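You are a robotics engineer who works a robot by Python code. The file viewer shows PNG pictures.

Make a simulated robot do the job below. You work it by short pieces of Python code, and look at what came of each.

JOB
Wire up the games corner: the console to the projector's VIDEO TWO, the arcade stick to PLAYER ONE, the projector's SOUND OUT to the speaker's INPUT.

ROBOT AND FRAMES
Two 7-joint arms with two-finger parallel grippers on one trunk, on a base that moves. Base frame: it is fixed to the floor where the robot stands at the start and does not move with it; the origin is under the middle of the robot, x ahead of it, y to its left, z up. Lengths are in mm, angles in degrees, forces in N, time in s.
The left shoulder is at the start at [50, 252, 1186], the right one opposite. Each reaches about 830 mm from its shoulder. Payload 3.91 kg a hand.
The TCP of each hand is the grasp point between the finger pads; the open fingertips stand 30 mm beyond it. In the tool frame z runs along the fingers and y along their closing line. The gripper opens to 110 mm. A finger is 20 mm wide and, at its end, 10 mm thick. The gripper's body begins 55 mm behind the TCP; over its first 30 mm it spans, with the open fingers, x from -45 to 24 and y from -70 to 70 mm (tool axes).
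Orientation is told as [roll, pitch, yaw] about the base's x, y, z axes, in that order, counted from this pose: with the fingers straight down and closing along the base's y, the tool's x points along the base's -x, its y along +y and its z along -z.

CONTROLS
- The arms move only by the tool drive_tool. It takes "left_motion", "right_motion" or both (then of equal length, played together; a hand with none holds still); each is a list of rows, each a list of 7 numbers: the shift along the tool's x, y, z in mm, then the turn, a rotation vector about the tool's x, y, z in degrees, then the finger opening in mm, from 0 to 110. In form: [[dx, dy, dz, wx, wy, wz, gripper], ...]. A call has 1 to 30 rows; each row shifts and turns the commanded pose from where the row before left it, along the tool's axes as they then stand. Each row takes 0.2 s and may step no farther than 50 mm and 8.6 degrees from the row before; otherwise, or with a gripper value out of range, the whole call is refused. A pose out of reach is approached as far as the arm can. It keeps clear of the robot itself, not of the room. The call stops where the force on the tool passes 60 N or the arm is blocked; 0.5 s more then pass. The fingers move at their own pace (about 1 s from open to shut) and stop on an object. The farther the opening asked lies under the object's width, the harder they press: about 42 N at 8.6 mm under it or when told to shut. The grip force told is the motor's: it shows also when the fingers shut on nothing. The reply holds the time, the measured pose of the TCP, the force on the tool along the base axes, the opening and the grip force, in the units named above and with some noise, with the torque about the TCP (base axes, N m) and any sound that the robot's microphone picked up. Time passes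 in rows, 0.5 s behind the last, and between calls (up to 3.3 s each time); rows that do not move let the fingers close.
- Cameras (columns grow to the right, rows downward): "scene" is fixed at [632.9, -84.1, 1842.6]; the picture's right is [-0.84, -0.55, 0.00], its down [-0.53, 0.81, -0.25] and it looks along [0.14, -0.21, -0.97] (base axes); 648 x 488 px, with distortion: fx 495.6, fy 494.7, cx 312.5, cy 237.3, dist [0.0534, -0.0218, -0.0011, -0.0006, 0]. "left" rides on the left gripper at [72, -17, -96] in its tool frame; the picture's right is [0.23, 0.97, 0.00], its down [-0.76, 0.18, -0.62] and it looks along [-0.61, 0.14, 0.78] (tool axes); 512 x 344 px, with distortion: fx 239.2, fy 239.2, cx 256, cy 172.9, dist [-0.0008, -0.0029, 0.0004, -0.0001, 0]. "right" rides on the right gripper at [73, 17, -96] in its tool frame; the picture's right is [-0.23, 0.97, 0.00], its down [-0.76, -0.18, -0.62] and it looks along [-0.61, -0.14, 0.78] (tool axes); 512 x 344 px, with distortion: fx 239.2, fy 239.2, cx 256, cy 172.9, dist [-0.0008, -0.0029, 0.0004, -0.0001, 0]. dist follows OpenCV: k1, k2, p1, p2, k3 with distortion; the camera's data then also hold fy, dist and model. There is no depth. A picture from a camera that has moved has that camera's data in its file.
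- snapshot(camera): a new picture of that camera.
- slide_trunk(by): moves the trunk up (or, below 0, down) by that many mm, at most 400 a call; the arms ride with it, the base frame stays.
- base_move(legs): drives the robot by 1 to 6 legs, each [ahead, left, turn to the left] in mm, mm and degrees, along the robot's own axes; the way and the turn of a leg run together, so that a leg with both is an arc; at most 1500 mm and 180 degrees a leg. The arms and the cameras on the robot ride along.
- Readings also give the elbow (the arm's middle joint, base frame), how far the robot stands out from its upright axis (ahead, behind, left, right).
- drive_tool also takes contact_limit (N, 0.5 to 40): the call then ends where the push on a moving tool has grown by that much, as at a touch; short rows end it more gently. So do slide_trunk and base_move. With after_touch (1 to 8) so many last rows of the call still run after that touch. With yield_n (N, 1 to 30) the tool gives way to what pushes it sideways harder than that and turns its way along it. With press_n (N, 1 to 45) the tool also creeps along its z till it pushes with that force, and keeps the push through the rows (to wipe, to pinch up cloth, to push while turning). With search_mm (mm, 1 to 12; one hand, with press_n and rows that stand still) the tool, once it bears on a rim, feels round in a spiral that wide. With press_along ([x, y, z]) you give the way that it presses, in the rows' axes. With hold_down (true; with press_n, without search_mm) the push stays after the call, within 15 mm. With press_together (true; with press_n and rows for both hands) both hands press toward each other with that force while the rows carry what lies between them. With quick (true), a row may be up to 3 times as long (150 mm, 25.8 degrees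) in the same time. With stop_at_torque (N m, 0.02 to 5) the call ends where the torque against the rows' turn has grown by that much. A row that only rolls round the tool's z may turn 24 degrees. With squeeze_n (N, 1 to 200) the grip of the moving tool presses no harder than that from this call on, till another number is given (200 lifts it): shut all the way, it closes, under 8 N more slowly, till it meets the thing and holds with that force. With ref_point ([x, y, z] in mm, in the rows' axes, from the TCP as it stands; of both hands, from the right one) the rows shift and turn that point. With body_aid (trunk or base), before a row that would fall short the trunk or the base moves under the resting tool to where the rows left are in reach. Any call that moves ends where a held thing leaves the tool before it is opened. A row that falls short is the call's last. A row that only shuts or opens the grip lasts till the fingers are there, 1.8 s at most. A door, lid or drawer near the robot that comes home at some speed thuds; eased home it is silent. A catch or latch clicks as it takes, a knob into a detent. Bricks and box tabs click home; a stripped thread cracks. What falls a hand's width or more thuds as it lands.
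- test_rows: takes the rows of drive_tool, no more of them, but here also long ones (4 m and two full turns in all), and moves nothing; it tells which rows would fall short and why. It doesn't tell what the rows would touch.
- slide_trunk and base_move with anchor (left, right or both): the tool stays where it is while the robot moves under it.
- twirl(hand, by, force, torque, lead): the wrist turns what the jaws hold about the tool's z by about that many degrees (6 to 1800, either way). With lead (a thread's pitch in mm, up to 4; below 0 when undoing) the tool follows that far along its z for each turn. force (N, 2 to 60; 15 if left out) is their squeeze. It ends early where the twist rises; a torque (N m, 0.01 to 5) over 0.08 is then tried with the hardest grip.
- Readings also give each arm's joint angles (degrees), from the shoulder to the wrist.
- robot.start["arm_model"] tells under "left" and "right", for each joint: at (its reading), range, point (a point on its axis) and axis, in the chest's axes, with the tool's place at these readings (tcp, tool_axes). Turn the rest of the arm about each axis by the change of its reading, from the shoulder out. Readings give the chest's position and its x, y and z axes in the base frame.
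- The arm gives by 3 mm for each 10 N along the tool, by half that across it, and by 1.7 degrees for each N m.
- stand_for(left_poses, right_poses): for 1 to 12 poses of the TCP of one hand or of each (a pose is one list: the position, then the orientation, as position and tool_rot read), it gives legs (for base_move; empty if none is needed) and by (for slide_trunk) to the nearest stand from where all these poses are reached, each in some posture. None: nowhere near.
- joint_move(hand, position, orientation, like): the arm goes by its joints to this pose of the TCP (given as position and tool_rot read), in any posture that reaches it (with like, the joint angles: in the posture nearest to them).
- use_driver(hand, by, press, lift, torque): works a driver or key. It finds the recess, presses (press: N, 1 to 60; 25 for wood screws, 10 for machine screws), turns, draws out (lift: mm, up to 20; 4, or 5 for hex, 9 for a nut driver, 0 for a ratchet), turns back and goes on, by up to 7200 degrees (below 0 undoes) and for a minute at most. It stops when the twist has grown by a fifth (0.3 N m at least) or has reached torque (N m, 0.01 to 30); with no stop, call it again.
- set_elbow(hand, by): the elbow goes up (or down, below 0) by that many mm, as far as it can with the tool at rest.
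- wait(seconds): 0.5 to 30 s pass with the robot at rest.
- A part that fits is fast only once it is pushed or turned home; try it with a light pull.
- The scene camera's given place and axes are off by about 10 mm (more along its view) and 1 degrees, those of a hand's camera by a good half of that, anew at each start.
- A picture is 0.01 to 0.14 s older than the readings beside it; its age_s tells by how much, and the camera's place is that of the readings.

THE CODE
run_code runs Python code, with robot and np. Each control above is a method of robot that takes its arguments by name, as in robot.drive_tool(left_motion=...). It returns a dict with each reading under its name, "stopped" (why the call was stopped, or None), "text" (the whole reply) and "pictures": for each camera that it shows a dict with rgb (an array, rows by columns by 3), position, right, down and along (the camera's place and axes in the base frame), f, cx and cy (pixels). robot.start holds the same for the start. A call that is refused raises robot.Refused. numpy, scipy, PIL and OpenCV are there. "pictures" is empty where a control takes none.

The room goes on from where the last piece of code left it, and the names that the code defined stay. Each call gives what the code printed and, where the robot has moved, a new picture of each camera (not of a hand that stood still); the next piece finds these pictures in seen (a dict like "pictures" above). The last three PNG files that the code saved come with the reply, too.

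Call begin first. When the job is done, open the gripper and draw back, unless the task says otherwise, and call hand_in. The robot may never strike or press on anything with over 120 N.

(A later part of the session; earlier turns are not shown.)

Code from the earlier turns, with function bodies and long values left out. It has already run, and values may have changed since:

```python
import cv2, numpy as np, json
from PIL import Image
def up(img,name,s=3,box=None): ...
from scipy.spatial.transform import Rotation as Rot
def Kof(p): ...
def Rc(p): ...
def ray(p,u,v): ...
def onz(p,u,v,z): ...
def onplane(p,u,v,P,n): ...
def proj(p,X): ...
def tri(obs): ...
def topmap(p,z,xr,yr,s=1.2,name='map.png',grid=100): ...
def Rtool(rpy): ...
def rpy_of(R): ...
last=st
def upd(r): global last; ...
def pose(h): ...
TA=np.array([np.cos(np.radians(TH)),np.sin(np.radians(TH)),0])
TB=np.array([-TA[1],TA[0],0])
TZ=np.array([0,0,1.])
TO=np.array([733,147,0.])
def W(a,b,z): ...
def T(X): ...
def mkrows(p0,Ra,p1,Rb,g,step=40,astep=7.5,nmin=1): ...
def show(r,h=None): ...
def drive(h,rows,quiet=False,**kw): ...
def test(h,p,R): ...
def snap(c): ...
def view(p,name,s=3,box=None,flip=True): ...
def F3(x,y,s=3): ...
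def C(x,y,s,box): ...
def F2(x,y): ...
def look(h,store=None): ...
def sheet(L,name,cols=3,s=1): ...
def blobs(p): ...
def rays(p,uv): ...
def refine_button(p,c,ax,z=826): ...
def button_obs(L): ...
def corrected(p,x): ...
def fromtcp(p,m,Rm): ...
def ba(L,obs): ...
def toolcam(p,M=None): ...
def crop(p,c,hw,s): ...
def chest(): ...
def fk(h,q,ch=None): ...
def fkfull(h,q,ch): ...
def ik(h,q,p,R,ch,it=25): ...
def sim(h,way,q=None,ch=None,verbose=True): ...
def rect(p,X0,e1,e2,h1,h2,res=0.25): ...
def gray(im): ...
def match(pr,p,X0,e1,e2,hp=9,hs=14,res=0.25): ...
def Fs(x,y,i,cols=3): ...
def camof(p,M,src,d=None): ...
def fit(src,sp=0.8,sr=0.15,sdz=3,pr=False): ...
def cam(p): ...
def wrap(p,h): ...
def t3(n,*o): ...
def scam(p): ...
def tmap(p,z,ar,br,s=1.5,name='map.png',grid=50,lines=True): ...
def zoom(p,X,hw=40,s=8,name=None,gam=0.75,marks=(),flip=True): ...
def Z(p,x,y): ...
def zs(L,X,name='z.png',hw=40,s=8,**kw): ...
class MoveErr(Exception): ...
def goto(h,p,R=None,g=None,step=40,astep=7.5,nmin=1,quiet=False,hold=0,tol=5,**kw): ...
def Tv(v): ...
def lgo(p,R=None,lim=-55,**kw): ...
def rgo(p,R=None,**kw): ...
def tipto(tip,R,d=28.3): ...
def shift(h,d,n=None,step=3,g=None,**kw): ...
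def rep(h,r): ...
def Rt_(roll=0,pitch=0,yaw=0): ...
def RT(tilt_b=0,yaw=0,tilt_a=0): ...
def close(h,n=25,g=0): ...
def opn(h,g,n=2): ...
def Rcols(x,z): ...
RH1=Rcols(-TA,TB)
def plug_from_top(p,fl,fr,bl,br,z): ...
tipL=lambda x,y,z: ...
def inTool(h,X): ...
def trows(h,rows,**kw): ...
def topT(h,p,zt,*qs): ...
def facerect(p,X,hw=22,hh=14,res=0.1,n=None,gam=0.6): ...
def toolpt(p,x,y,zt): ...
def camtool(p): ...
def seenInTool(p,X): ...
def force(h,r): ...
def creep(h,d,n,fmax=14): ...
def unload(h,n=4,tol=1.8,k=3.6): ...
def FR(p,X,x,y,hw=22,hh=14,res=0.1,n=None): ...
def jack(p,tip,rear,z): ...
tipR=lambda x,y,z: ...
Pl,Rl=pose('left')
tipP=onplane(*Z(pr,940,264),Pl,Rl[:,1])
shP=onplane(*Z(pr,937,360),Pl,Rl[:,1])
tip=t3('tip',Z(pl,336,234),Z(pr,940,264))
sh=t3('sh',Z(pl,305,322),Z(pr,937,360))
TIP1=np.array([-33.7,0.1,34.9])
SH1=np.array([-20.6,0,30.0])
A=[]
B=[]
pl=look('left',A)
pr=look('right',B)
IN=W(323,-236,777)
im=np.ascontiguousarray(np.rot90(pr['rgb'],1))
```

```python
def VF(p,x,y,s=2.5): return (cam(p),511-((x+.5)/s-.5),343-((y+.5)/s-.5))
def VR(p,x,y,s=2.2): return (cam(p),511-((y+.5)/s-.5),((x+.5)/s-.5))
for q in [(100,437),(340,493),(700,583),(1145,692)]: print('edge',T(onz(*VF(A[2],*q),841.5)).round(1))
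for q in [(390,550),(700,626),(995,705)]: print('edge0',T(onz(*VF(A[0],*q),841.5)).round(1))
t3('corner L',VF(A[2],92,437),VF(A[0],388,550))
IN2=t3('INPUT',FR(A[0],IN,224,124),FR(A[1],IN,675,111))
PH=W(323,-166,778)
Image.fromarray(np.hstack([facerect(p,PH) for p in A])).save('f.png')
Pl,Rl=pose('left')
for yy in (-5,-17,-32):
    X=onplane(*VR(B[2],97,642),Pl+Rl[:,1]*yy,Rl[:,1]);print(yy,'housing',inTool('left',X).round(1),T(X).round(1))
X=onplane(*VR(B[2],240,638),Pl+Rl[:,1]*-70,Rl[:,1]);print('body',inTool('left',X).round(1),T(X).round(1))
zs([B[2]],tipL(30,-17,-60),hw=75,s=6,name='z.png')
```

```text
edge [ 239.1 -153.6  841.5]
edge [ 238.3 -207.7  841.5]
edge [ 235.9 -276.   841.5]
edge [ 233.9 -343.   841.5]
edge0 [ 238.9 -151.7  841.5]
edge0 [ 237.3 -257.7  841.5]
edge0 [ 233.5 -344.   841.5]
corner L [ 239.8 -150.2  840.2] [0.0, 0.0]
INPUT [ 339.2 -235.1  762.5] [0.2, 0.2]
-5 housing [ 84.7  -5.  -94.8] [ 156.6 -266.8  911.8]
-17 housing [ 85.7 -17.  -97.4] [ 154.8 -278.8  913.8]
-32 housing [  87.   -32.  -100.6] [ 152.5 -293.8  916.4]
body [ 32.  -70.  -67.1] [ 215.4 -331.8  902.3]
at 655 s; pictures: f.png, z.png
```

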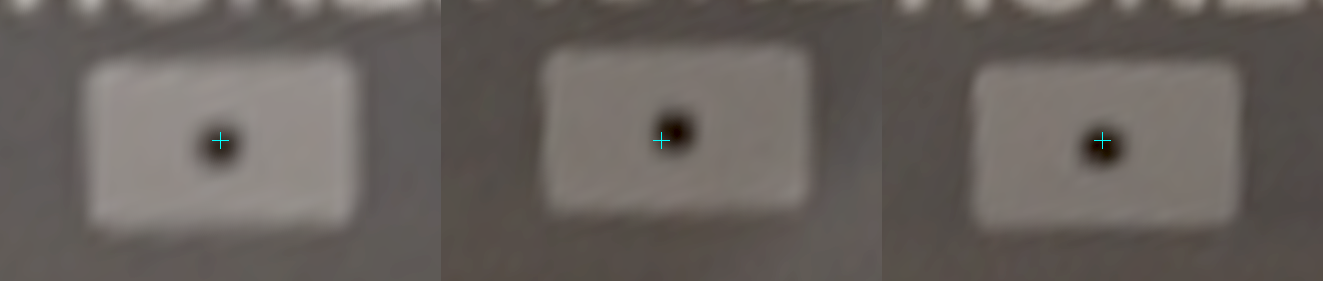

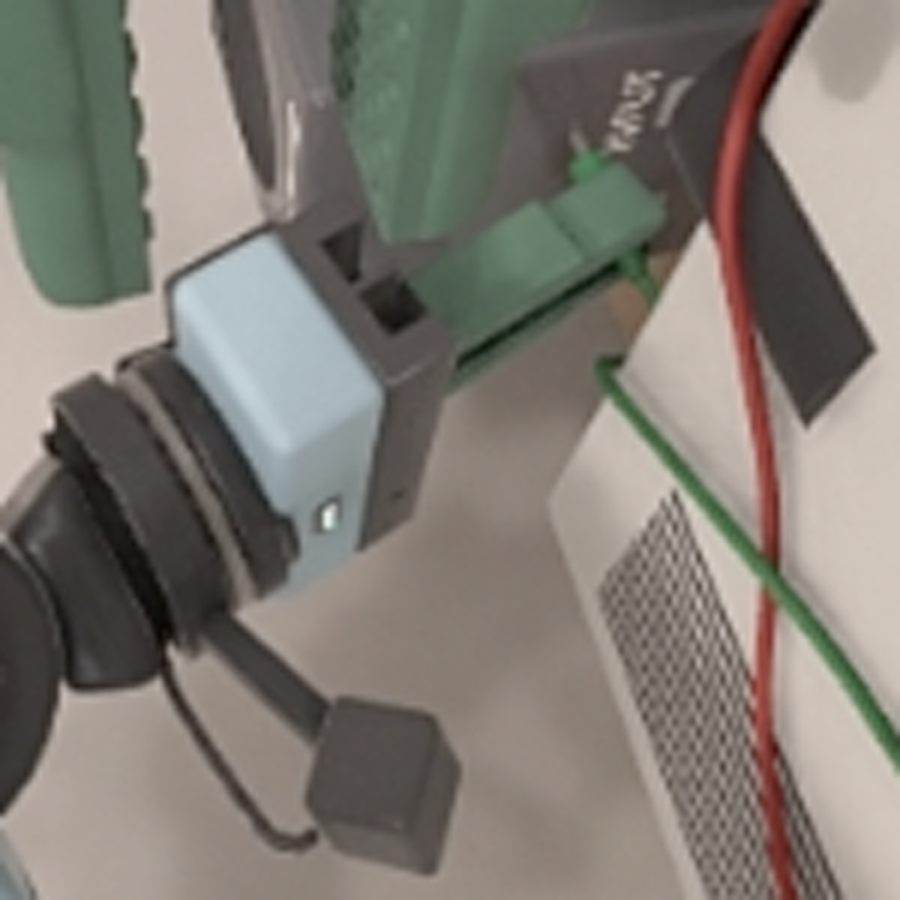

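```python
p=A[2];Pl,Rl=p['tcp'],p['Rt']
for q in [(203,208),(1178,347)]:
    for zt in (-55,-58,-61):
        X=onplane(*VF(p,*q),Pl+Rl[:,2]*zt,Rl[:,2]);print(zt,inTool('left',X).round(1))
X=t3('c',VF(p,1178,347),Z(B[2],447,345));print(inTool('left',X).round(1))
X=t3('c2',VF(p,203,208),Z(B[2],412,515));print(inTool('left',X).round(1))
for pit in (15,17,19):
    R=Rt_(0,-pit,0)
    for so in (4,0,-14):
        tcp=W(323-so,-236.5,778.3)-R@TIP1
        print(pit,so,'tcp',T(tcp).round(1),'corner',T(tcp+R@np.array([24,0,-55])).round(1),'box',T(tcp+R@np.array([-45,0,-62])).round(1))
```

```text
-55 [ 21.5  55.4 -55. ]
-58 [ 25.4  50.5 -58. ]
-61 [ 29.2  45.5 -61. ]
-55 [ 19.8 -56.7 -55. ]
-58 [ 23.8 -53.6 -58. ]
-61 [ 27.7 -50.5 -61. ]
c [ 228.1 -316.4  896.4] [0.7, 0.7]
[ 21.8 -54.7 -57.4]
c2 [ 228.  -207.7  895.1] [0.0, 0.0]
[ 22.6  54.1 -55.8]
15 4 tcp [ 277.4 -236.6  803.3] corner [ 240.  -236.6  850.2] box [ 304.8 -236.6  874.8]
15 0 tcp [ 281.4 -236.6  803.3] corner [ 244.  -236.6  850.2] box [ 308.8 -236.6  874.8]
15 -14 tcp [ 295.4 -236.6  803.3] corner [ 258.  -236.6  850.2] box [ 322.8 -236.6  874.8]
17 4 tcp [ 276.6 -236.6  801.8] corner [ 237.5 -236.6  847.4] box [ 301.5 -236.6  874.3]
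17 0 tcp [ 280.6 -236.6  801.8] corner [ 241.5 -236.6  847.4] box [ 305.5 -236.6  874.3]
17 -14 tcp [ 294.6 -236.6  801.8] corner [ 255.5 -236.6  847.4] box [ 319.5 -236.6  874.3]
19 4 tcp [ 275.8 -236.6  800.3] corner [ 235.2 -236.6  844.5] box [ 298.1 -236.6  873.6]
19 0 tcp [ 279.8 -236.6  800.3] corner [ 239.2 -236.6  844.5] box [ 302.1 -236.6  873.6]
19 -14 tcp [ 293.8 -236.6  800.3] corner [ 253.2 -236.6  844.5] box [ 316.1 -236.6  873.6]
at 655 s; pictures: none, as the robot has not moved
```

```python
IN=W(323,-236.5,778.3); RI=Rt_(0,-19,0)
tg=IN-TA*5-RI@TIP1
lgo(tg+TZ*22,RI,step=6,hold=2,contact_limit=3)
pl=look('left',A)
lgo(tg,RI,step=4,hold=2,contact_limit=3)
pl=look('left',A);pr=look('right',B)
print('tip',T(tipL(*TIP1)).round(1))
Image.fromarray(np.hstack([facerect(p,IN) for p in A[-2:]])).save('f.png')
zs(A[-2:],IN,hw=32,s=10,marks=[IN])
im=np.ascontiguousarray(np.rot90(pr['rgb'],1));up(im,'r.png',2.2)
```

```text
L [ 275.4 -235.2  822. ] [  0.2 -18.8  -0.1] F [-0.1  0.2  0. ] gap 9.5 elb [ -84. -164. 1051.] q [ 76  49 -61  73  61 -65  21]
left P [925.4, -160.6, 801.7] T [ 274.3 -237.4  801.7] rot [-0.4, -19.2, -16.9] F [0.9, -0.7, 1.6] M [-0.03, 0.08, -0.03] gap 9.5 42.1 q [73.7, 48.2, -61.1, 71.2, 60.8, -62.7, 20.7]
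STOPPED: stopped in row 8 (left hand): the force on the tool changed by as much as was asked; the commanded pose now lies on the row's line, as far along as the tool got
  > left joints allow a turn about the tool's z of: [200.0, -160.0]
  > stopped in row 8 (left hand): the force on the tool changed by as much as was asked; the commanded pose now lies on the row's line, as far along as the tool got
L [ 274.3 -237.4  801.7] [ -0.4 -19.2   0.2] F [ 1.1 -0.4  1.6] gap 9.5 elb [ -82. -165. 1042.] q [ 74  48 -61  71  61 -63  21] stopped in row 8 (left hand): the force on the tool changed by as much as was asked; the commanded pose now lies on the row's line, as far along as the tool got
Traceback (most recent call last):
  File "code128", line 5, in <module>
    lgo(tg,RI,step=4,hold=2,contact_limit=3)
    ~~~^^^^^^^^^^^^^^^^^^^^^^^^^^^^^^^^^^^^^
  File "code32", line 20, in lgo
    r=goto('left',p,R,**kw)
  File "code32", line 16, in goto
    if tol and (e>tol or ea>3 or r.get('stopped') or 'out of reach' in r['text']): raise MoveErr('missed by %.1f mm %.1f deg'%(e,ea))
                                                                                   ^^^^^^^^^^^^^^^^^^^^^^^^^^^^^^^^^^^^^^^^^^^^^^^^^^
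MoveErr: missed by 1.7 mm 0.4 deg
at 659 s; pictures: scene, left
```

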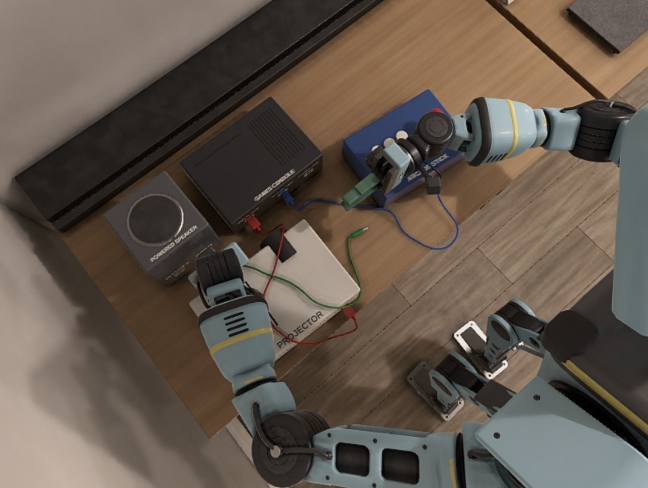

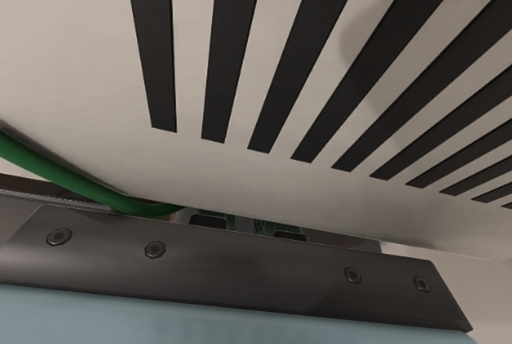

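```python
shift('left',(1.5,0.8,2),n=2,hold=2)
Rv=Rot.from_rotvec(TA*np.radians(-15)).as_matrix()@RH1
print(Tv(Rv[:,2]).round(2),Tv(Rv[:,1]).round(2))
sim('right',[(W(280,-480,960),RH1),(W(345,-370,900),Rv)])
print(last['robot x, y, heading'] if 'robot x, y, heading' in last else None)
Image.fromarray(np.hstack([facerect(p,IN) for p in A[-1:]])).save('f.png')
```

```text
L [ 276.3 -235.9  802.9] [ -0.2 -19.2   0.2] F [-0.1  0.   0.2] M [-0.02  0.   -0.02] gap 9.5 41.6
[ 0.    0.97 -0.26] [0.   0.26 0.97]
sim [ 280. -480.  960.] q [ 87. -16. -56.  14. 143. -63. -17.] elbow [  10. -788. 1061.] max b -788 min z 981 err 2.2
sim [ 345. -370.  900.] q [ 92. -20. -86.  12. 158. -52. -10.] elbow [   4. -761. 1076.] max b -761 min z 1065 err 109.4
[223.3, -374.3, -17.2]
at 660 s; pictures: scene, f.png
```

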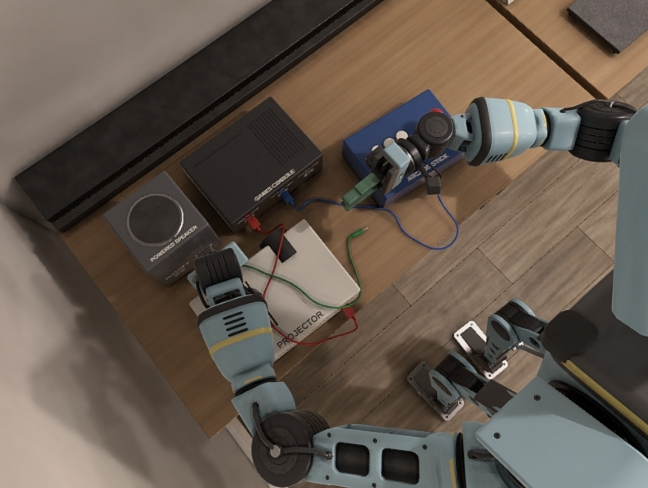

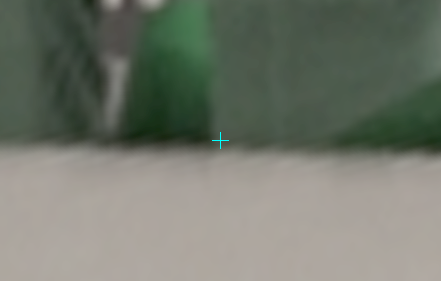

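```python
rng=np.random.default_rng(0)
M=np.array([TA,TB,TZ])
def Tm(X): return (X-TO)@M.T
BOX=dict(proj=((44,240),(-440,-150),(742,843)),lens=((200,250),(-400,-340),(742,845)),con=((326,520),(-570,-305),(742,813)),spk=((323,480),(-279,-135),(742,902)),stick=((140,330),(-850,-600),(742,815)),ball=((190,235),(-815,-765),(742,892)),red=((100,330),(-400,-250),(742,856)),table=((10,800),(-1500,0),(600,746)))
def boxd(P,b):
    lo=np.array([x[0] for x in b]);hi=np.array([x[1] for x in b]);return np.linalg.norm(np.maximum(0,np.maximum(lo-P,P-hi)),axis=-1)
def grid(xs,ys,zs_): return np.array([[x,y,z] for x in xs for y in ys for z in zs_],float)
def handpts(h):
    s=1 if h=='right' else -1
    return np.vstack([grid((-10,10),(-22,22),(-50,-20,10,30)),grid((-24,24),(-60,-30,0,30,60),(-55,-80,-105)),grid((-45,),(-20,20),(-60,-105)),grid((60,105),(s*0,s*35),(-92,-130)),grid((-40,40),(-40,40),(-130,-170,-210))])
HR=handpts('right');Pl,Rl=pose('left');LP=Tm(Pl+handpts('left')@Rl.T)
tgt=W(318,-236.5,778.3)
camT=np.array([73,17,-96.]);cr=np.array([-.23,.97,0]);cd=np.array([-.76,-.18,-.62]);ca=np.array([-.61,-.14,.78])
ch=chest();q0=np.array(last['right_joint angles'],float)
c=[]
for i in range(60000):
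    C=W(rng.uniform(170,320),rng.uniform(-480,-330),rng.uniform(860,1000))
    R=Rot.from_rotvec(rng.normal(size=3)*0.6).as_matrix()@RT(0,0,60)
    d=R.T@(tgt-C);zz=d@ca
    if zz<10: continue
    u=256+239*(d@cr)/zz;v=173+239*(d@cd)/zz
    if not(25<u<487 and 20<v<225) or (170<u<335 and v>105): continue
    P=C-R@camT;H=Tm(P+HR@R.T)
    cl=min(boxd(H,b).min() for b in BOX.values())
    if cl<18: continue
    dl=np.linalg.norm(H[:,None]-LP[None],axis=-1).min()
    if dl<40: continue
    L=Tm(C+(tgt-C)*np.linspace(0,.97,30)[:,None])
    if min(boxd(L,BOX[k]).min() for k in('proj','lens'))<8: continue
    k=np.argmin(abs(L[:,1]+295))
    if L[k,2]>835: continue
    c.append((zz,P,R,u,v,cl,dl,C))
c.sort(key=lambda t:t[0]);print(len(c));ok=[]
for t in c[:150]:
    q,eb,em=sim('right',[(t[1],t[2])],verbose=False)
    if em<0.5 and q[3]>25:
        ok.append(t);print(round(t[0]),'tcp',T(t[1]).round(0),'cam',T(t[7]).round(0),'z',Tv(t[2][:,2]).round(2),'x',Tv(t[2][:,0]).round(2),'uv',round(t[3]),round(t[4]),'cl',round(t[5]),round(t[6]),q.round(0))
    if len(ok)>9: break
```

```text
734
at 660 s; pictures: none, as the robot has not moved
```

```python
def cand(N,Rc_,sig):
    c=[]
    for i in range(N):
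        C=W(rng.uniform(150,320),rng.uniform(-520,-330),rng.uniform(860,1020))
        R=Rot.from_rotvec(rng.normal(size=3)*sig).as_matrix()@Rc_
        d=R.T@(tgt-C);zz=d@ca
        if zz<10: continue
        u=256+239*(d@cr)/zz;v=173+239*(d@cd)/zz
        if not(25<u<487 and 20<v<225) or (170<u<335 and v>105): continue
        P=C-R@camT
        wr=P-R[:,2]*250
        if np.linalg.norm(wr-shR)>dmax: continue
        H=Tm(P+HR@R.T)
        cl=min(boxd(H,b).min() for b in BOX.values())
        if cl<18: continue
        dl=np.linalg.norm(H[:,None]-LP[None],axis=-1).min()
        if dl<40: continue
        L=Tm(C+(tgt-C)*np.linspace(0,.97,30)[:,None])
        if min(boxd(L,BOX[k]).min() for k in('proj','lens'))<8: continue
        k=np.argmin(abs(L[:,1]+295))
        if L[k,2]>835: continue
        c.append((zz,P,R,u,v,cl,dl,C))
    return c
pts=ik('right',q0,*pose('right'),ch)[3];print([T(p).round(0) for p in pts])
shR=pts[1];print(np.linalg.norm(pts[5]-shR),np.linalg.norm(pts[5]-pose('right')[0]), np.linalg.norm(pts[3]-shR)+np.linalg.norm(pts[5]-pts[3]))
dmax=np.linalg.norm(pts[3]-shR)+np.linalg.norm(pts[5]-pts[3])-10
c=cand(150000,RT(-40,40,40),0.6)
c.sort(key=lambda t:t[0]);print(len(c));ok=[]
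for t in c[:200]:
    q,eb,em=sim('right',[(t[1],t[2])],verbose=False)
    if em<0.5 and q[3]>25:
        ok.append(t);print(round(t[0]),'tcp',T(t[1]).round(0),'cam',T(t[7]).round(0),'z',Tv(t[2][:,2]).round(2),'x',Tv(t[2][:,0]).round(2),'uv',round(t[3]),round(t[4]),'cl',round(t[5]),round(t[6]),q.round(0))
    if len(ok)>9: break
```

```text
[array([-281., -831., 1181.]), array([-280., -901., 1181.]), array([-207., -923., 1116.]), array([ -23., -945.,  972.]), array([  53., -879.,  952.]), array([ 175., -710.,  954.]), array([ 175., -655.,  954.])]
543.931759406327 189.9339131816534 642.8991357188352
2074
194 tcp [ 315. -413.  919.] cam [ 268. -509.  861.] z [ 0.73  0.68 -0.07] x [ 0.44 -0.54 -0.72] uv 471 22 cl 25 96 [  94.  -23. -126.   32.  133.   28.  -67.]
212 tcp [ 328. -455.  899.] cam [ 220. -511.  898.] z [ 0.69  0.39 -0.61] x [-0.44 -0.44 -0.78] uv 473 23 cl 33 127 [ 105.  -23. -125.   36.   62.  -26.   56.]
213 tcp [ 319. -401.  932.] cam [ 250. -498.  903.] z [ 0.71  0.6  -0.37] x [ 0.15 -0.64 -0.75] uv 432 24 cl 45 92 [  95.  -22. -101.   34.   16.  -18.   38.]
213 tcp [ 263. -376.  972.] cam [ 163. -444.  954.] z [ 0.32  0.95 -0.03] x [-0.83  0.27 -0.49] uv 51 25 cl 62 65 [ 77. -20. -54.  36. 127. -25. -34.]
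217 tcp [ 333. -425.  915.] cam [ 254. -514.  887.] z [ 0.78  0.5  -0.36] x [ 0.1  -0.68 -0.73] uv 466 69 cl 32 110 [  94.  -22. -106.   32.    9.  -23.   49.]
219 tcp [ 311. -393.  978.] cam [ 273. -505.  949.] z [ 0.71  0.67 -0.22] x [ 0.52 -0.71 -0.48] uv 472 38 cl 79 96 [ 92. -17. -88.  44.  -5. -19.  18.]
223 tcp [ 277. -369.  950.] cam [ 225. -477.  927.] z [ 0.79  0.57 -0.25] x [ 0.43 -0.79 -0.44] uv 427 52 cl 45 52 [ 90. -23. -94.  43.  -9. -32.  25.]
225 tcp [ 297. -401.  962.] cam [ 235. -502.  934.] z [ 0.85  0.48 -0.2 ] x [ 0.36 -0.82 -0.45] uv 477 81 cl 61 94 [ 100.  -21. -112.   47.   -3.  -40.   46.]
225 tcp [ 268. -380.  931.] cam [ 226. -490.  898.] z [ 0.71  0.67 -0.21] x [ 0.48 -0.69 -0.54] uv 398 31 cl 30 52 [ 82. -17. -84.  49. -19. -23.  26.]
228 tcp [ 313. -450.  913.] cam [ 206. -509.  913.] z [ 0.76  0.25 -0.6 ] x [-0.33 -0.64 -0.69] uv 477 79 cl 41 115 [ 102.  -23. -110.   40.   41.  -44.   47.]
at 660 s; pictures: none, as the robot has not moved
```

```python
t=ok[3]
rgo(W(230,-450,975),t[2],step=15,astep=5)
rgo(t[1]+TB*-4,t[2],step=10,hold=2,contact_limit=4)
pr=look('right',B)
im=np.ascontiguousarray(np.rot90(pr['rgb'],1));up(im,'r.png',2.2)
zs([pr],IN,hw=40,s=10,marks=[IN,tipL(*TIP1)])
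print(T(tipL(*TIP1)).round(1))
```

```text
R [ 229.2 -450.1  976.1] [ 88.2 -29.3 -18.1] F [-0.4 -0.2  0.4] gap 20.0 elb [ -10. -883.  990.] q [ 75   2 -68  69 120 -12 -10]
R [ 264.2 -379.5  971.6] [ 88.3 -29.4 -18. ] F [ 0.1 -0.4  0.3] gap 20.0 elb [ -16. -774. 1024.] q [ 79 -18 -60  38 136 -23 -37]
[ 319.6 -235.8  780.9]
at 666 s; pictures: scene, right, r.png, z.png
```

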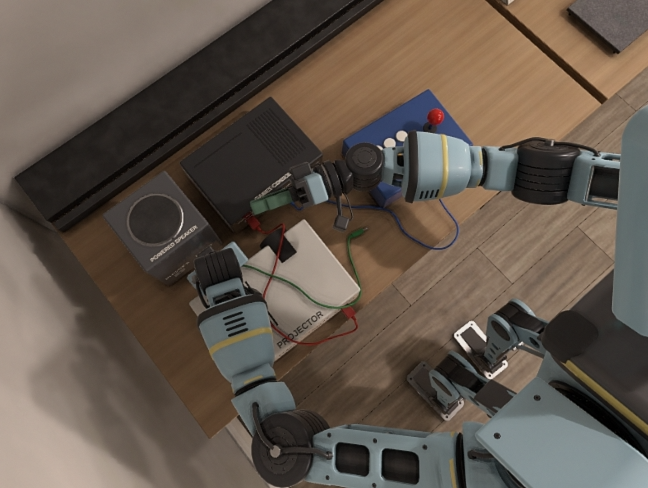

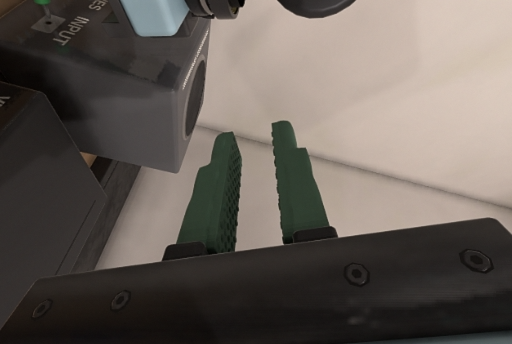

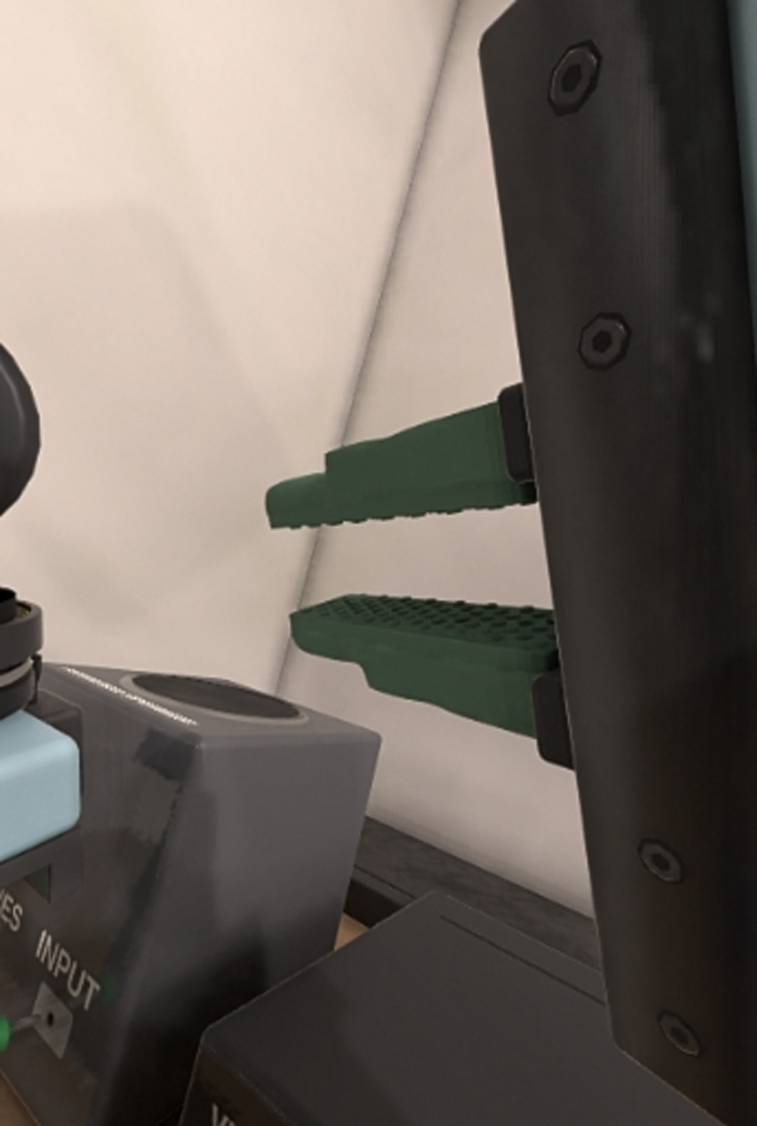

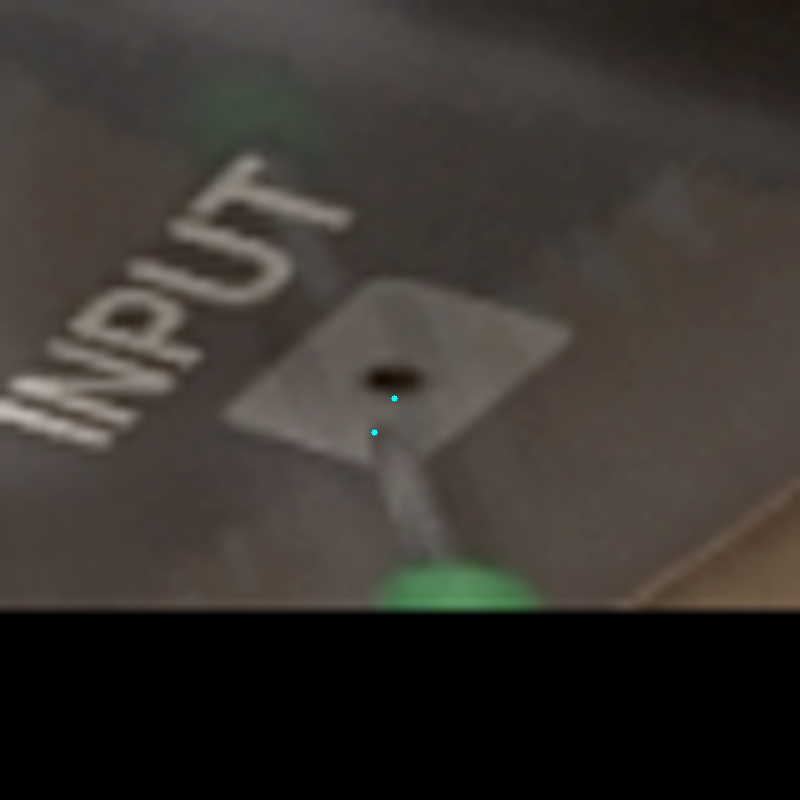

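```python
Pr,Rr=pose('right');C=Pr+Rr@camT
Rn=Rr@Rot.from_rotvec([0,np.radians(9),0]).as_matrix()
rgo(C-Rn@camT+TB*-6,Rn,nmin=3,hold=2,contact_limit=4)
shift('left',(1.0,-0.7,-2.4),n=3,hold=2)
pr=look('right',B)
print(T(tipL(*TIP1)).round(1))
zs([pr],IN,hw=40,s=10,marks=[IN,tipL(*TIP1),tipL(*SH1)],gam=0.55)
```

```text
R [ 259.6 -377.   968.6] [ 86.5 -29.  -14.2] F [-0.2 -0.3 -0.2] gap 20.0 elb [ -10. -769. 1032.] q [ 80 -19 -61  34 136 -27 -35] right hand out of reach, approached as far as the arm can: row 2 (row 2: the arm would meet the robot's body; short by 5.0 mm and 3.0 degrees)
Traceback (most recent call last):
  File "code133", line 3, in <module>
    rgo(C-Rn@camT+TB*-6,Rn,nmin=3,hold=2,contact_limit=4)
    ~~~^^^^^^^^^^^^^^^^^^^^^^^^^^^^^^^^^^^^^^^^^^^^^^^^^^
  File "code32", line 23, in rgo
    def rgo(p,R=None,**kw): return goto('right',p,R,**kw)
                                   ~~~~^^^^^^^^^^^^^^^^^^
  File "code32", line 16, in goto
    if tol and (e>tol or ea>3 or r.get('stopped') or 'out of reach' in r['text']): raise MoveErr('missed by %.1f mm %.1f deg'%(e,ea))
                                                                                   ^^^^^^^^^^^^^^^^^^^^^^^^^^^^^^^^^^^^^^^^^^^^^^^^^^
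MoveErr: missed by 9.2 mm 5.7 deg
at 667 s; pictures: scene, right
```

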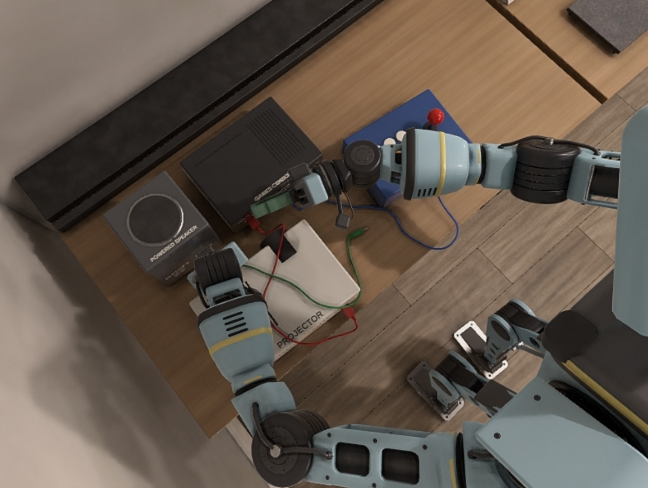

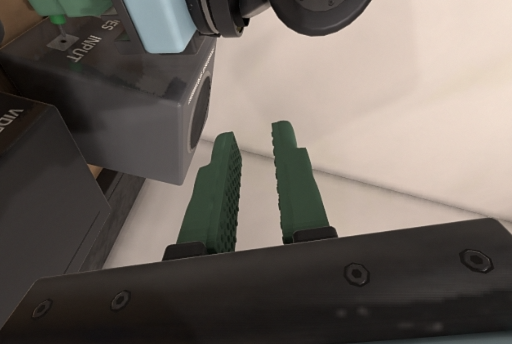

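```python
shift('right',(0,-10,0),n=2,hold=2)
shift('left',(1.0,-0.7,-2.4),n=3,hold=2)
pr=look('right',B)
print(T(tipL(*TIP1)).round(1))
zs([pr],IN,hw=40,s=10,marks=[IN,tipL(*TIP1),tipL(*SH1)],gam=0.55)
```

```text
R [ 258.5 -385.8  967.8] [ 86.3 -28.8 -14. ] F [ 0.3 -0.   0.2] M [-0.   -0.02  0.03] gap 20.0 0.1
L [ 277.  -236.1  802. ] [ -0.3 -19.2   0.2] F [-0.1 -0.1  1.8] M [-0.08  0.05 -0.02] gap 9.5 41.5
[ 320.3 -236.   780.1]
at 669 s; pictures: scene, right, z.png
```

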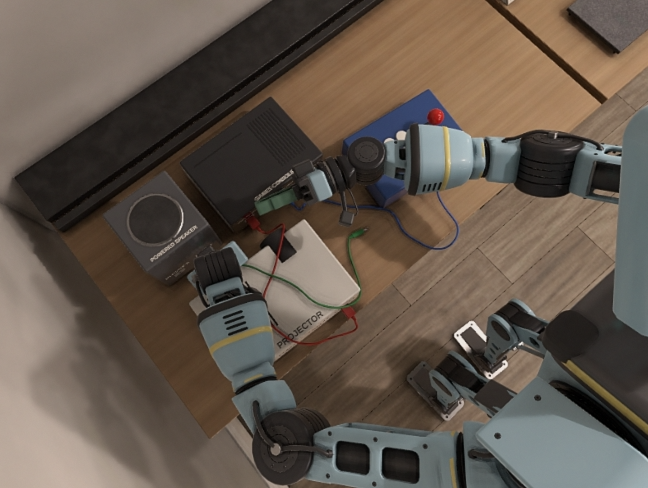

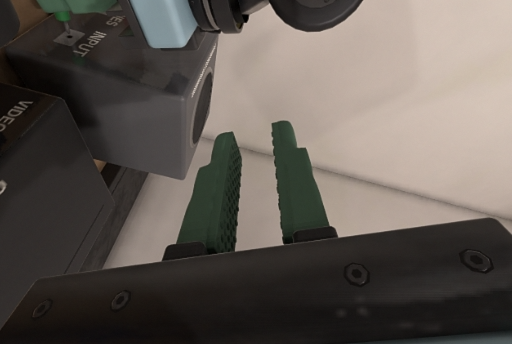

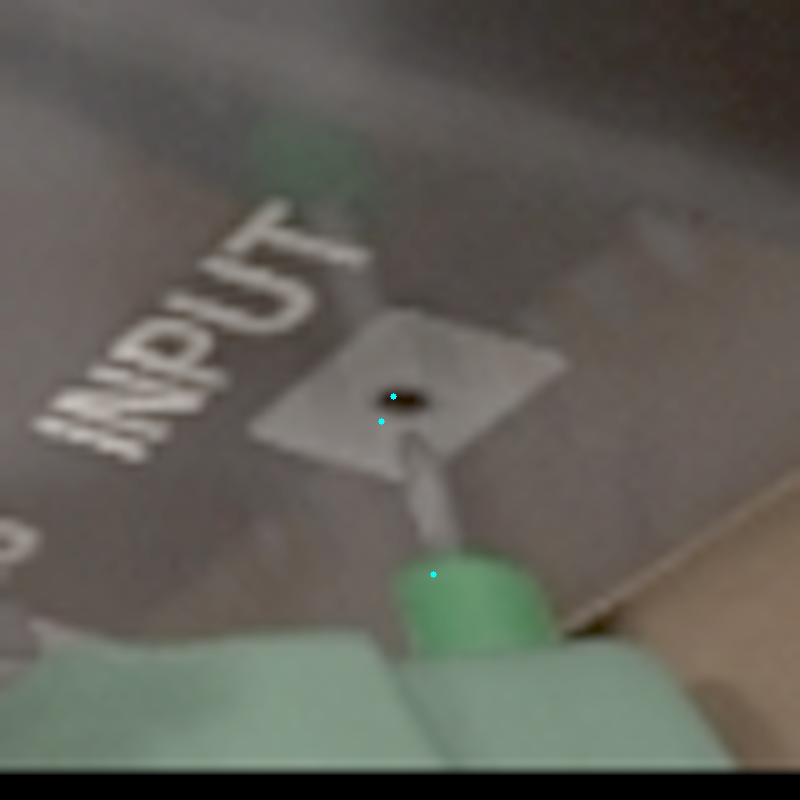

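```python
shift('left',(7,0,0),n=7,hold=2,contact_limit=3.5)
shift('left',(0,0,0),n=1,hold=2)
pr=look('right',B)
print(T(tipL(*TIP1)).round(1))
zs([pr],IN,hw=40,s=10,gam=0.55)
```

```text
L [ 283.6 -238.2  800.5] [ -0.3 -19.1   0.3] F [-1.8  0.8  0.4] M [ 0.05  0.1  -0.01] gap 9.5 41.9
L [ 283.8 -238.2  800.5] [ -0.2 -19.    0.2] F [-1.9  1.1  0.3] M [0.05 0.07 0.01] gap 9.5 41.8
[ 327.  -238.1  778.5]
at 672 s; pictures: scene, left, z.png
```

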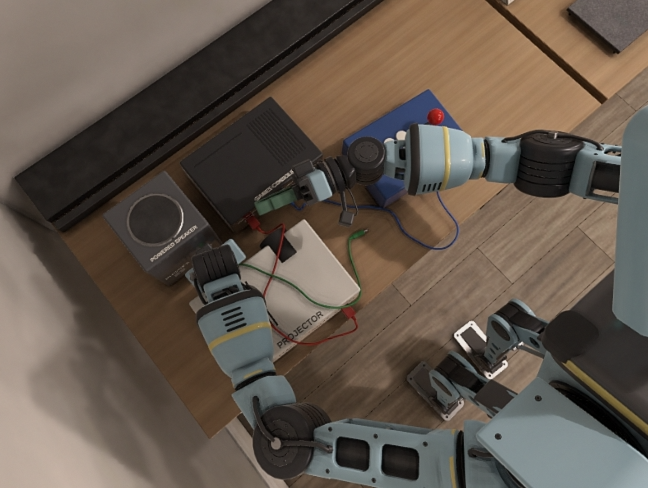

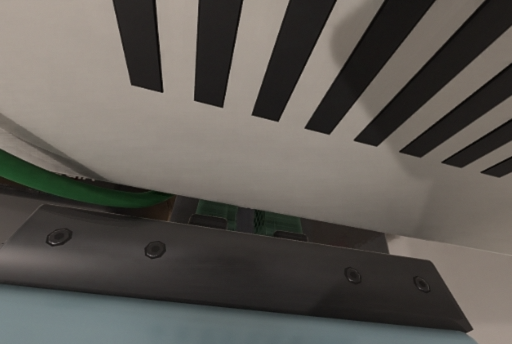

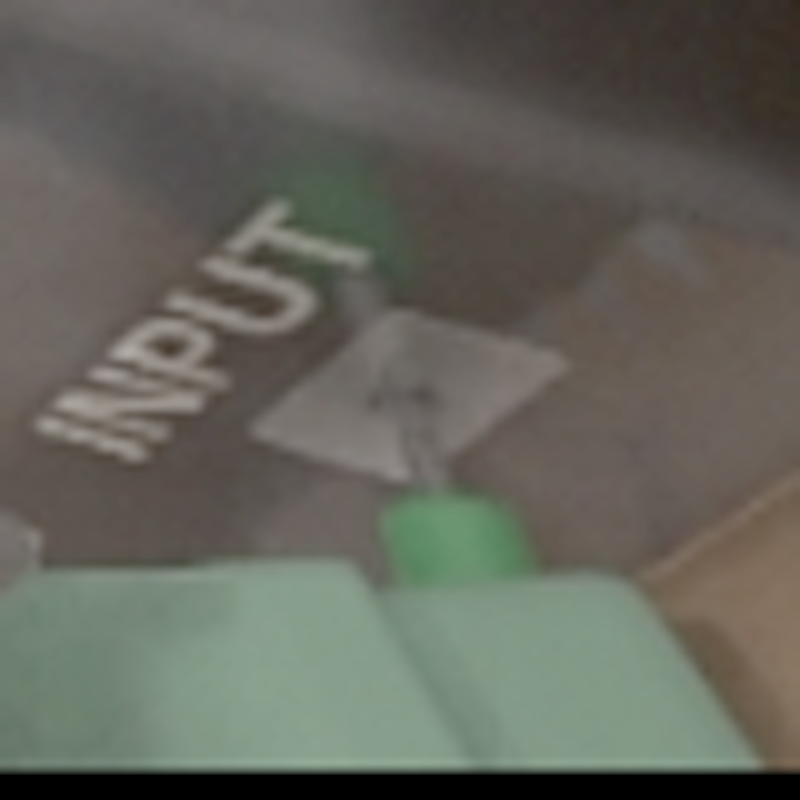

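```python
shift('left',(0,0.4,0),n=1,hold=1)
creep('left',np.array([1.2,0,0]),10,10.5)
pr=look('right',B)
print(T(tipL(*TIP1)).round(1))
zs([pr],IN,hw=40,s=10,gam=0.55)
```

```text
L [ 283.8 -238.2  800.5] [ -0.2 -19.    0.2] F [-2.7  1.3  0.5] M [0.05 0.07 0.07] gap 9.5 42.0
L [ 284.4 -236.2  799.9] [ -0.2 -18.9   0.3] F [-1.6  0.5  0.2] M [0.07 0.15 0.09] gap 9.5 41.9
L [ 285.3 -236.2  799.8] [ -0.2 -18.8   0.3] F [-2.8  0.8 -0.2] M [0.03 0.17 0.  ] gap 9.5 42.6
L [ 285.6 -234.7  800.1] [ -0.2 -18.8   0.3] F [-4.3  0.6  0. ] M [0.02 0.18 0.09] gap 9.5 42.1
L [ 286.  -234.7  800.1] [ -0.2 -18.8   0.3] F [-5.2  0.9  0.3] M [0.06 0.17 0.04] gap 9.5 41.9
L [ 288.8 -234.4  800.3] [ -0.2 -19.1   0.3] F [-3.1  0.7  0. ] M [0.05 0.17 0.06] gap 9.5 42.2
L [ 289.2 -234.4  800.3] [ -0.2 -18.9   0.4] F [-5.7  0.7 -0. ] M [-0.02  0.14  0.05] gap 9.5 42.4
L [ 289.3 -235.8  799.9] [ -0.2 -18.9   0.4] F [-6.   0.3  0.1] M [0.01 0.15 0.04] gap 9.5 41.9
L [ 291.  -234.6  799.7] [ -0.2 -18.8   0.4] F [-8.1  0.7  0.4] M [0.02 0.2  0.06] gap 9.5 42.7
L [ 290.9 -235.2  800.5] [ -0.1 -18.6   0.3] F [-10.1   1.2   0.2] M [0.02 0.21 0.1 ] gap 9.5 42.4
L [ 291.2 -235.2  800.6] [  0.  -18.6   0.3] F [-10.9   1.5   0.4] M [0.04 0.24 0.07] gap 9.5 42.1
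[ 334.3 -234.8  778.3]
at 679 s; pictures: scene, left, z.png
```

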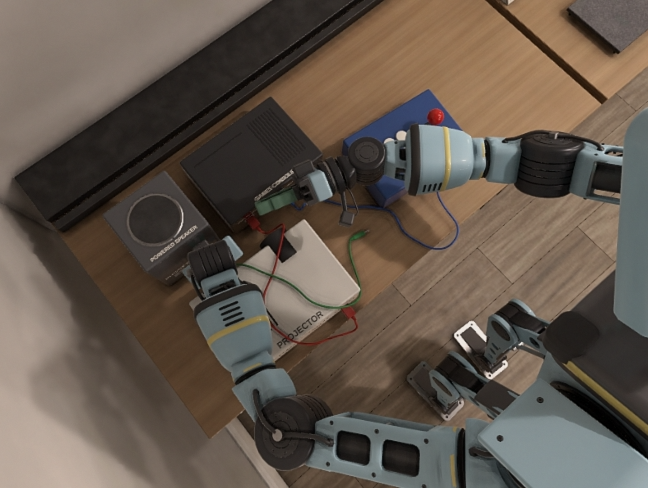

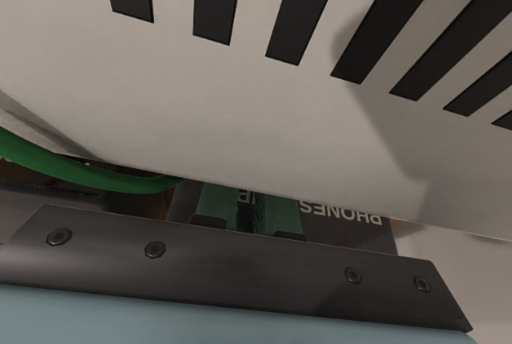

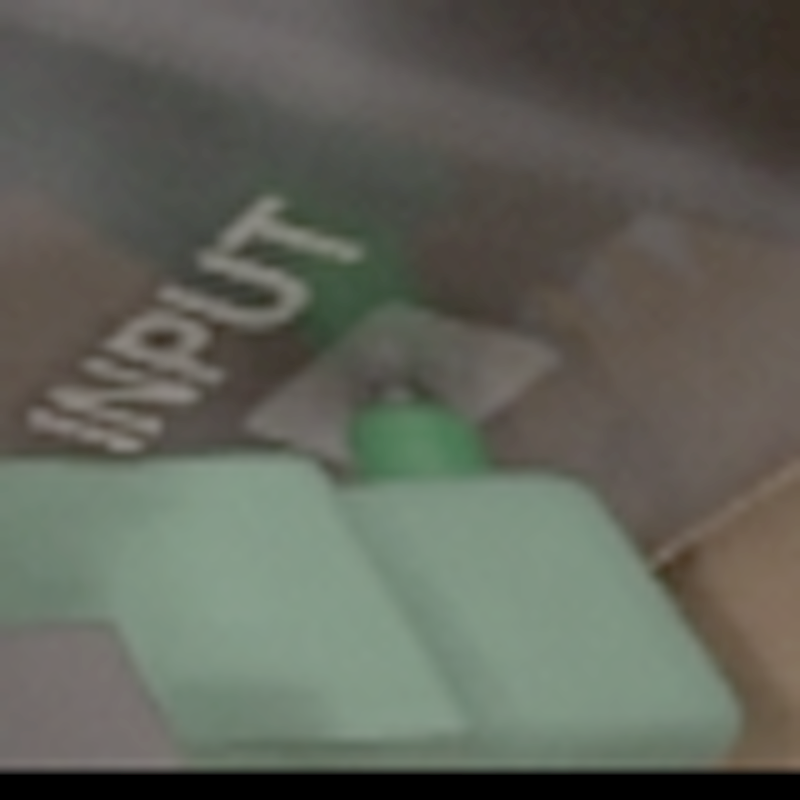

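```python
for i in range(4):
    r=shift('left',(1.0,0,0),n=1,hold=2)
    if 'snap' in r['text'] or np.linalg.norm(force('left',r))>13.2: break
pr=look('right',B)
print(T(tipL(*TIP1)).round(1))
zs([B[-3],pr],IN,hw=32,s=10,gam=0.55)
```

```text
L [ 293.9 -235.6  800.1] [ -0.1 -18.7   0.3] F [-8.9  0.6  0. ] M [0.01 0.25 0.03] gap 9.5 42.1
L [ 293.6 -236.2  799.1] [ -0.1 -18.7   0.3] F [-8.9  0.5 -0. ] M [0.   0.2  0.03] gap 9.5 42.0 heard: snap
[ 336.7 -235.9  776.8]
at 681 s; pictures: scene, z.png
```

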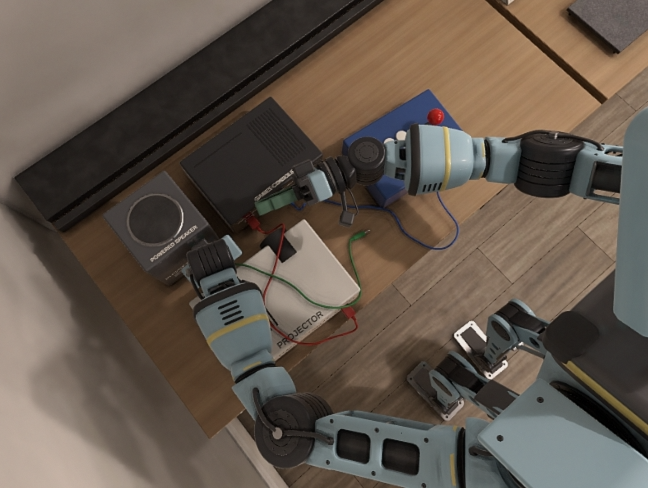

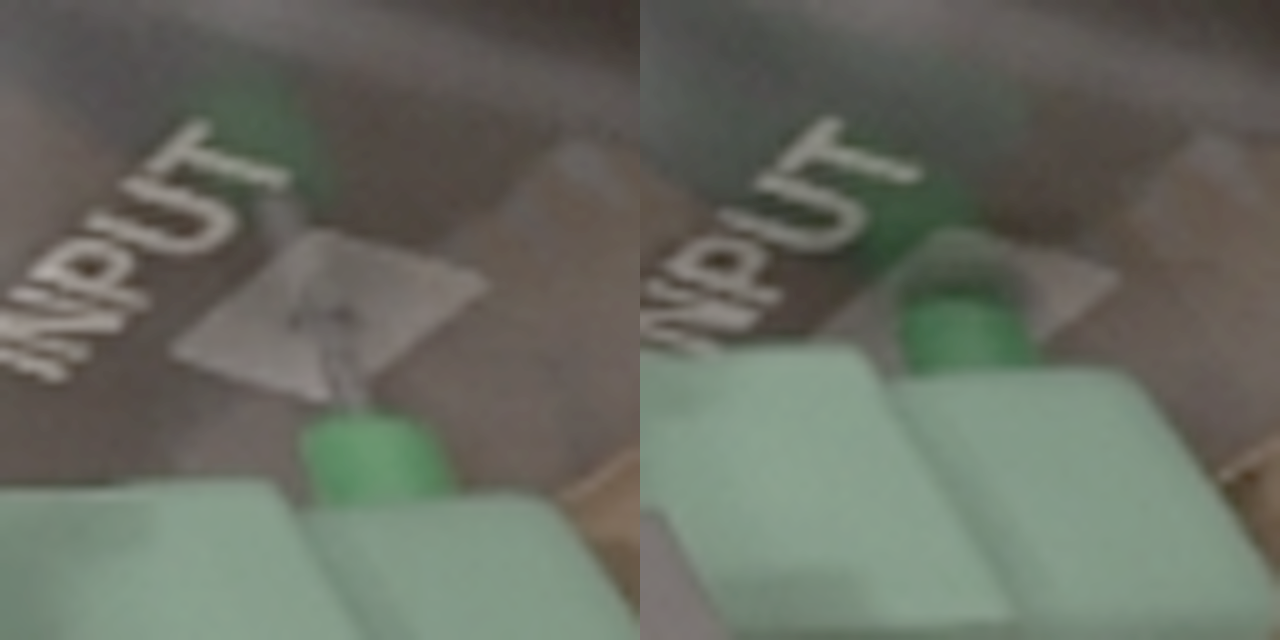

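```python
creep('left',np.array([1.0,0,0]),4,12.5)
pr=look('right',B)
print(T(tipL(*TIP1)).round(1))
zs([B[-2],pr],IN,hw=32,s=10,gam=0.55)
```

```text
L [ 294.5 -235.2  799.9] [ -0.1 -18.7   0.3] F [-8.6  0.9  0.2] M [0.   0.17 0.07] gap 9.5 42.1
L [ 294.8 -235.1  799.9] [ -0.1 -18.7   0.3] F [-9.4  0.7  0. ] M [0.03 0.18 0.03] gap 9.5 42.0
L [ 294.9 -235.1  800. ] [ -0.2 -18.4   0.2] F [-12.3   0.2   0.4] M [0.01 0.25 0.03] gap 9.5 42.5
L [ 296.5 -235.7  800.2] [ -0.2 -18.4   0.3] F [-15.2   0.1   0.8] M [-0.02  0.29  0.04] gap 9.5 42.1
[ 339.5 -235.5  777.7]
at 684 s; pictures: scene, z.png
```

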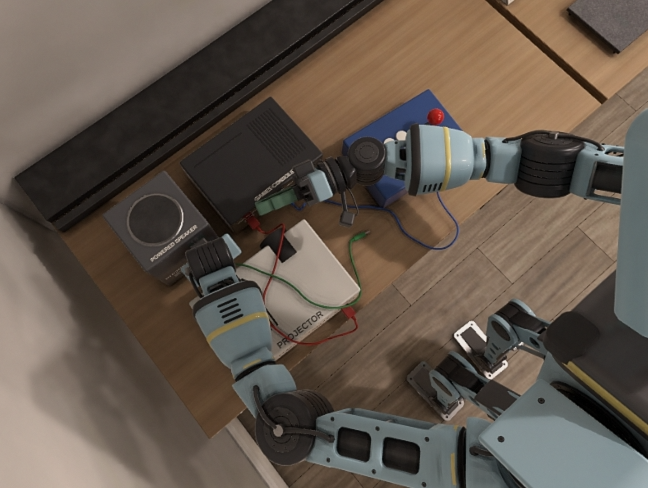

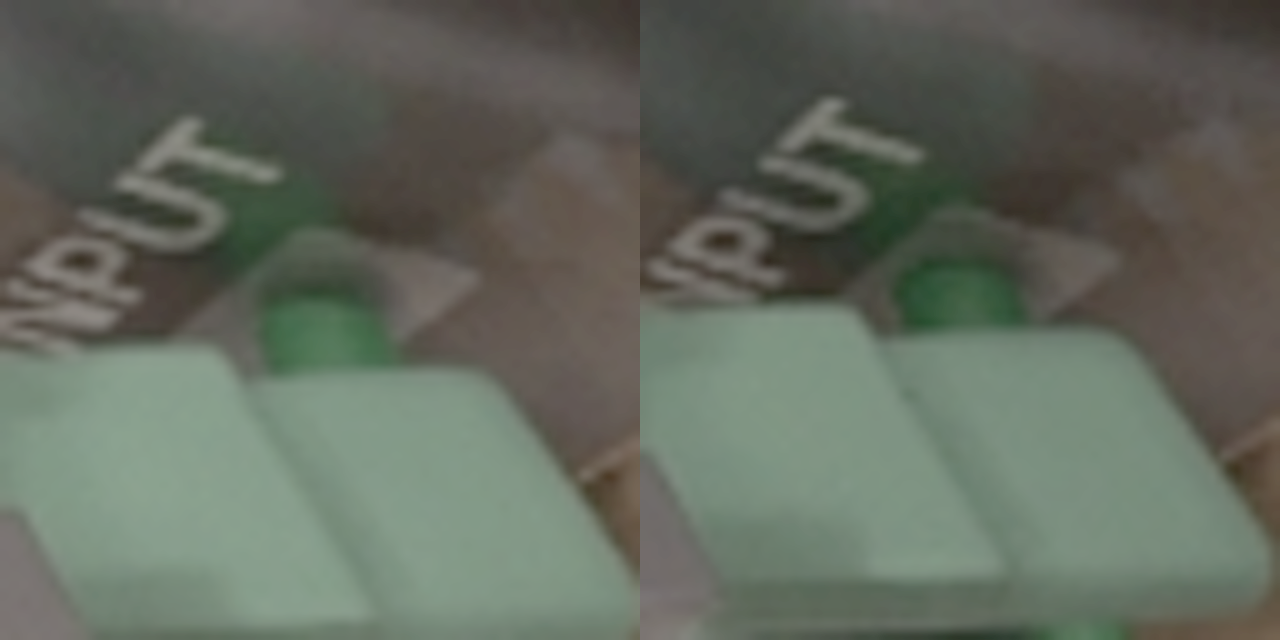

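```python
unload('left')
opn('left',24,3)
rgo(W(200,-520,975),RH1,step=20,astep=5)
shift('left',(-6,0,50),step=8,contact_limit=4)
shift('left',(-30,0,40),step=10,contact_limit=4,hold=2)
pl=look('left');view(pl,'l.png',s=2.5)
zs([pl],IN,hw=40,s=10,gam=0.6)
```

```text
L [ 296.5 -235.7  800.2] [ -0.2 -18.4   0.3] F [-14.9  -0.1   0.4] M [0.04 0.27 0.04] gap 9.5 41.9
L [ 296.2 -235.8  799.9] [ -0.2 -19.    0.4] F [-3.6  1.4 -0.2] M [0.03 0.17 0.06] gap 9.5 42.2
L [ 296.2 -235.8  799.9] [ -0.2 -19.    0.4] F [-3.   1.4 -0.1] M [0.03 0.18 0.08] gap 9.5 42.0
L [ 296.1 -235.8  799.7] [ -0.1 -19.3   0.4] F [1.2 1.8 0.2] M [0.05 0.03 0.11] gap 9.5 42.2
L [ 296.2 -235.7  799.9] [ -0.3 -19.1   0.2] F [0.  0.6 0. ] M [-0.01  0.08  0.01] gap 9.5 41.7
L [ 297.  -235.9  800.9] [ -0.3 -19.    0.4] F [-0.   0.1 -0.7] M [-0.    0.04  0.  ] gap 23.4 0.0
R [ 199.1 -519.3  975.1] [90.  -0.4  0.1] F [ 0.3 -0.   0. ] gap 20.0 elb [  -9. -938.  991.] q [ 75  11 -66  72 139 -38   1]
L [ 288.7 -235.2  850.7] [ -0.3 -19.1   0.4] F [ 0.2  0.3 -0.1] M [-0.    0.01 -0.03] gap 23.4 0.1
L [ 258.8 -235.7  889.9] [ -0.2 -19.1   0.4] F [-0.2  0.  -0.1] M [-0.04  0.03 -0.01] gap 23.4 0.0
at 697 s; pictures: scene, right, left, l.png, z.png
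```

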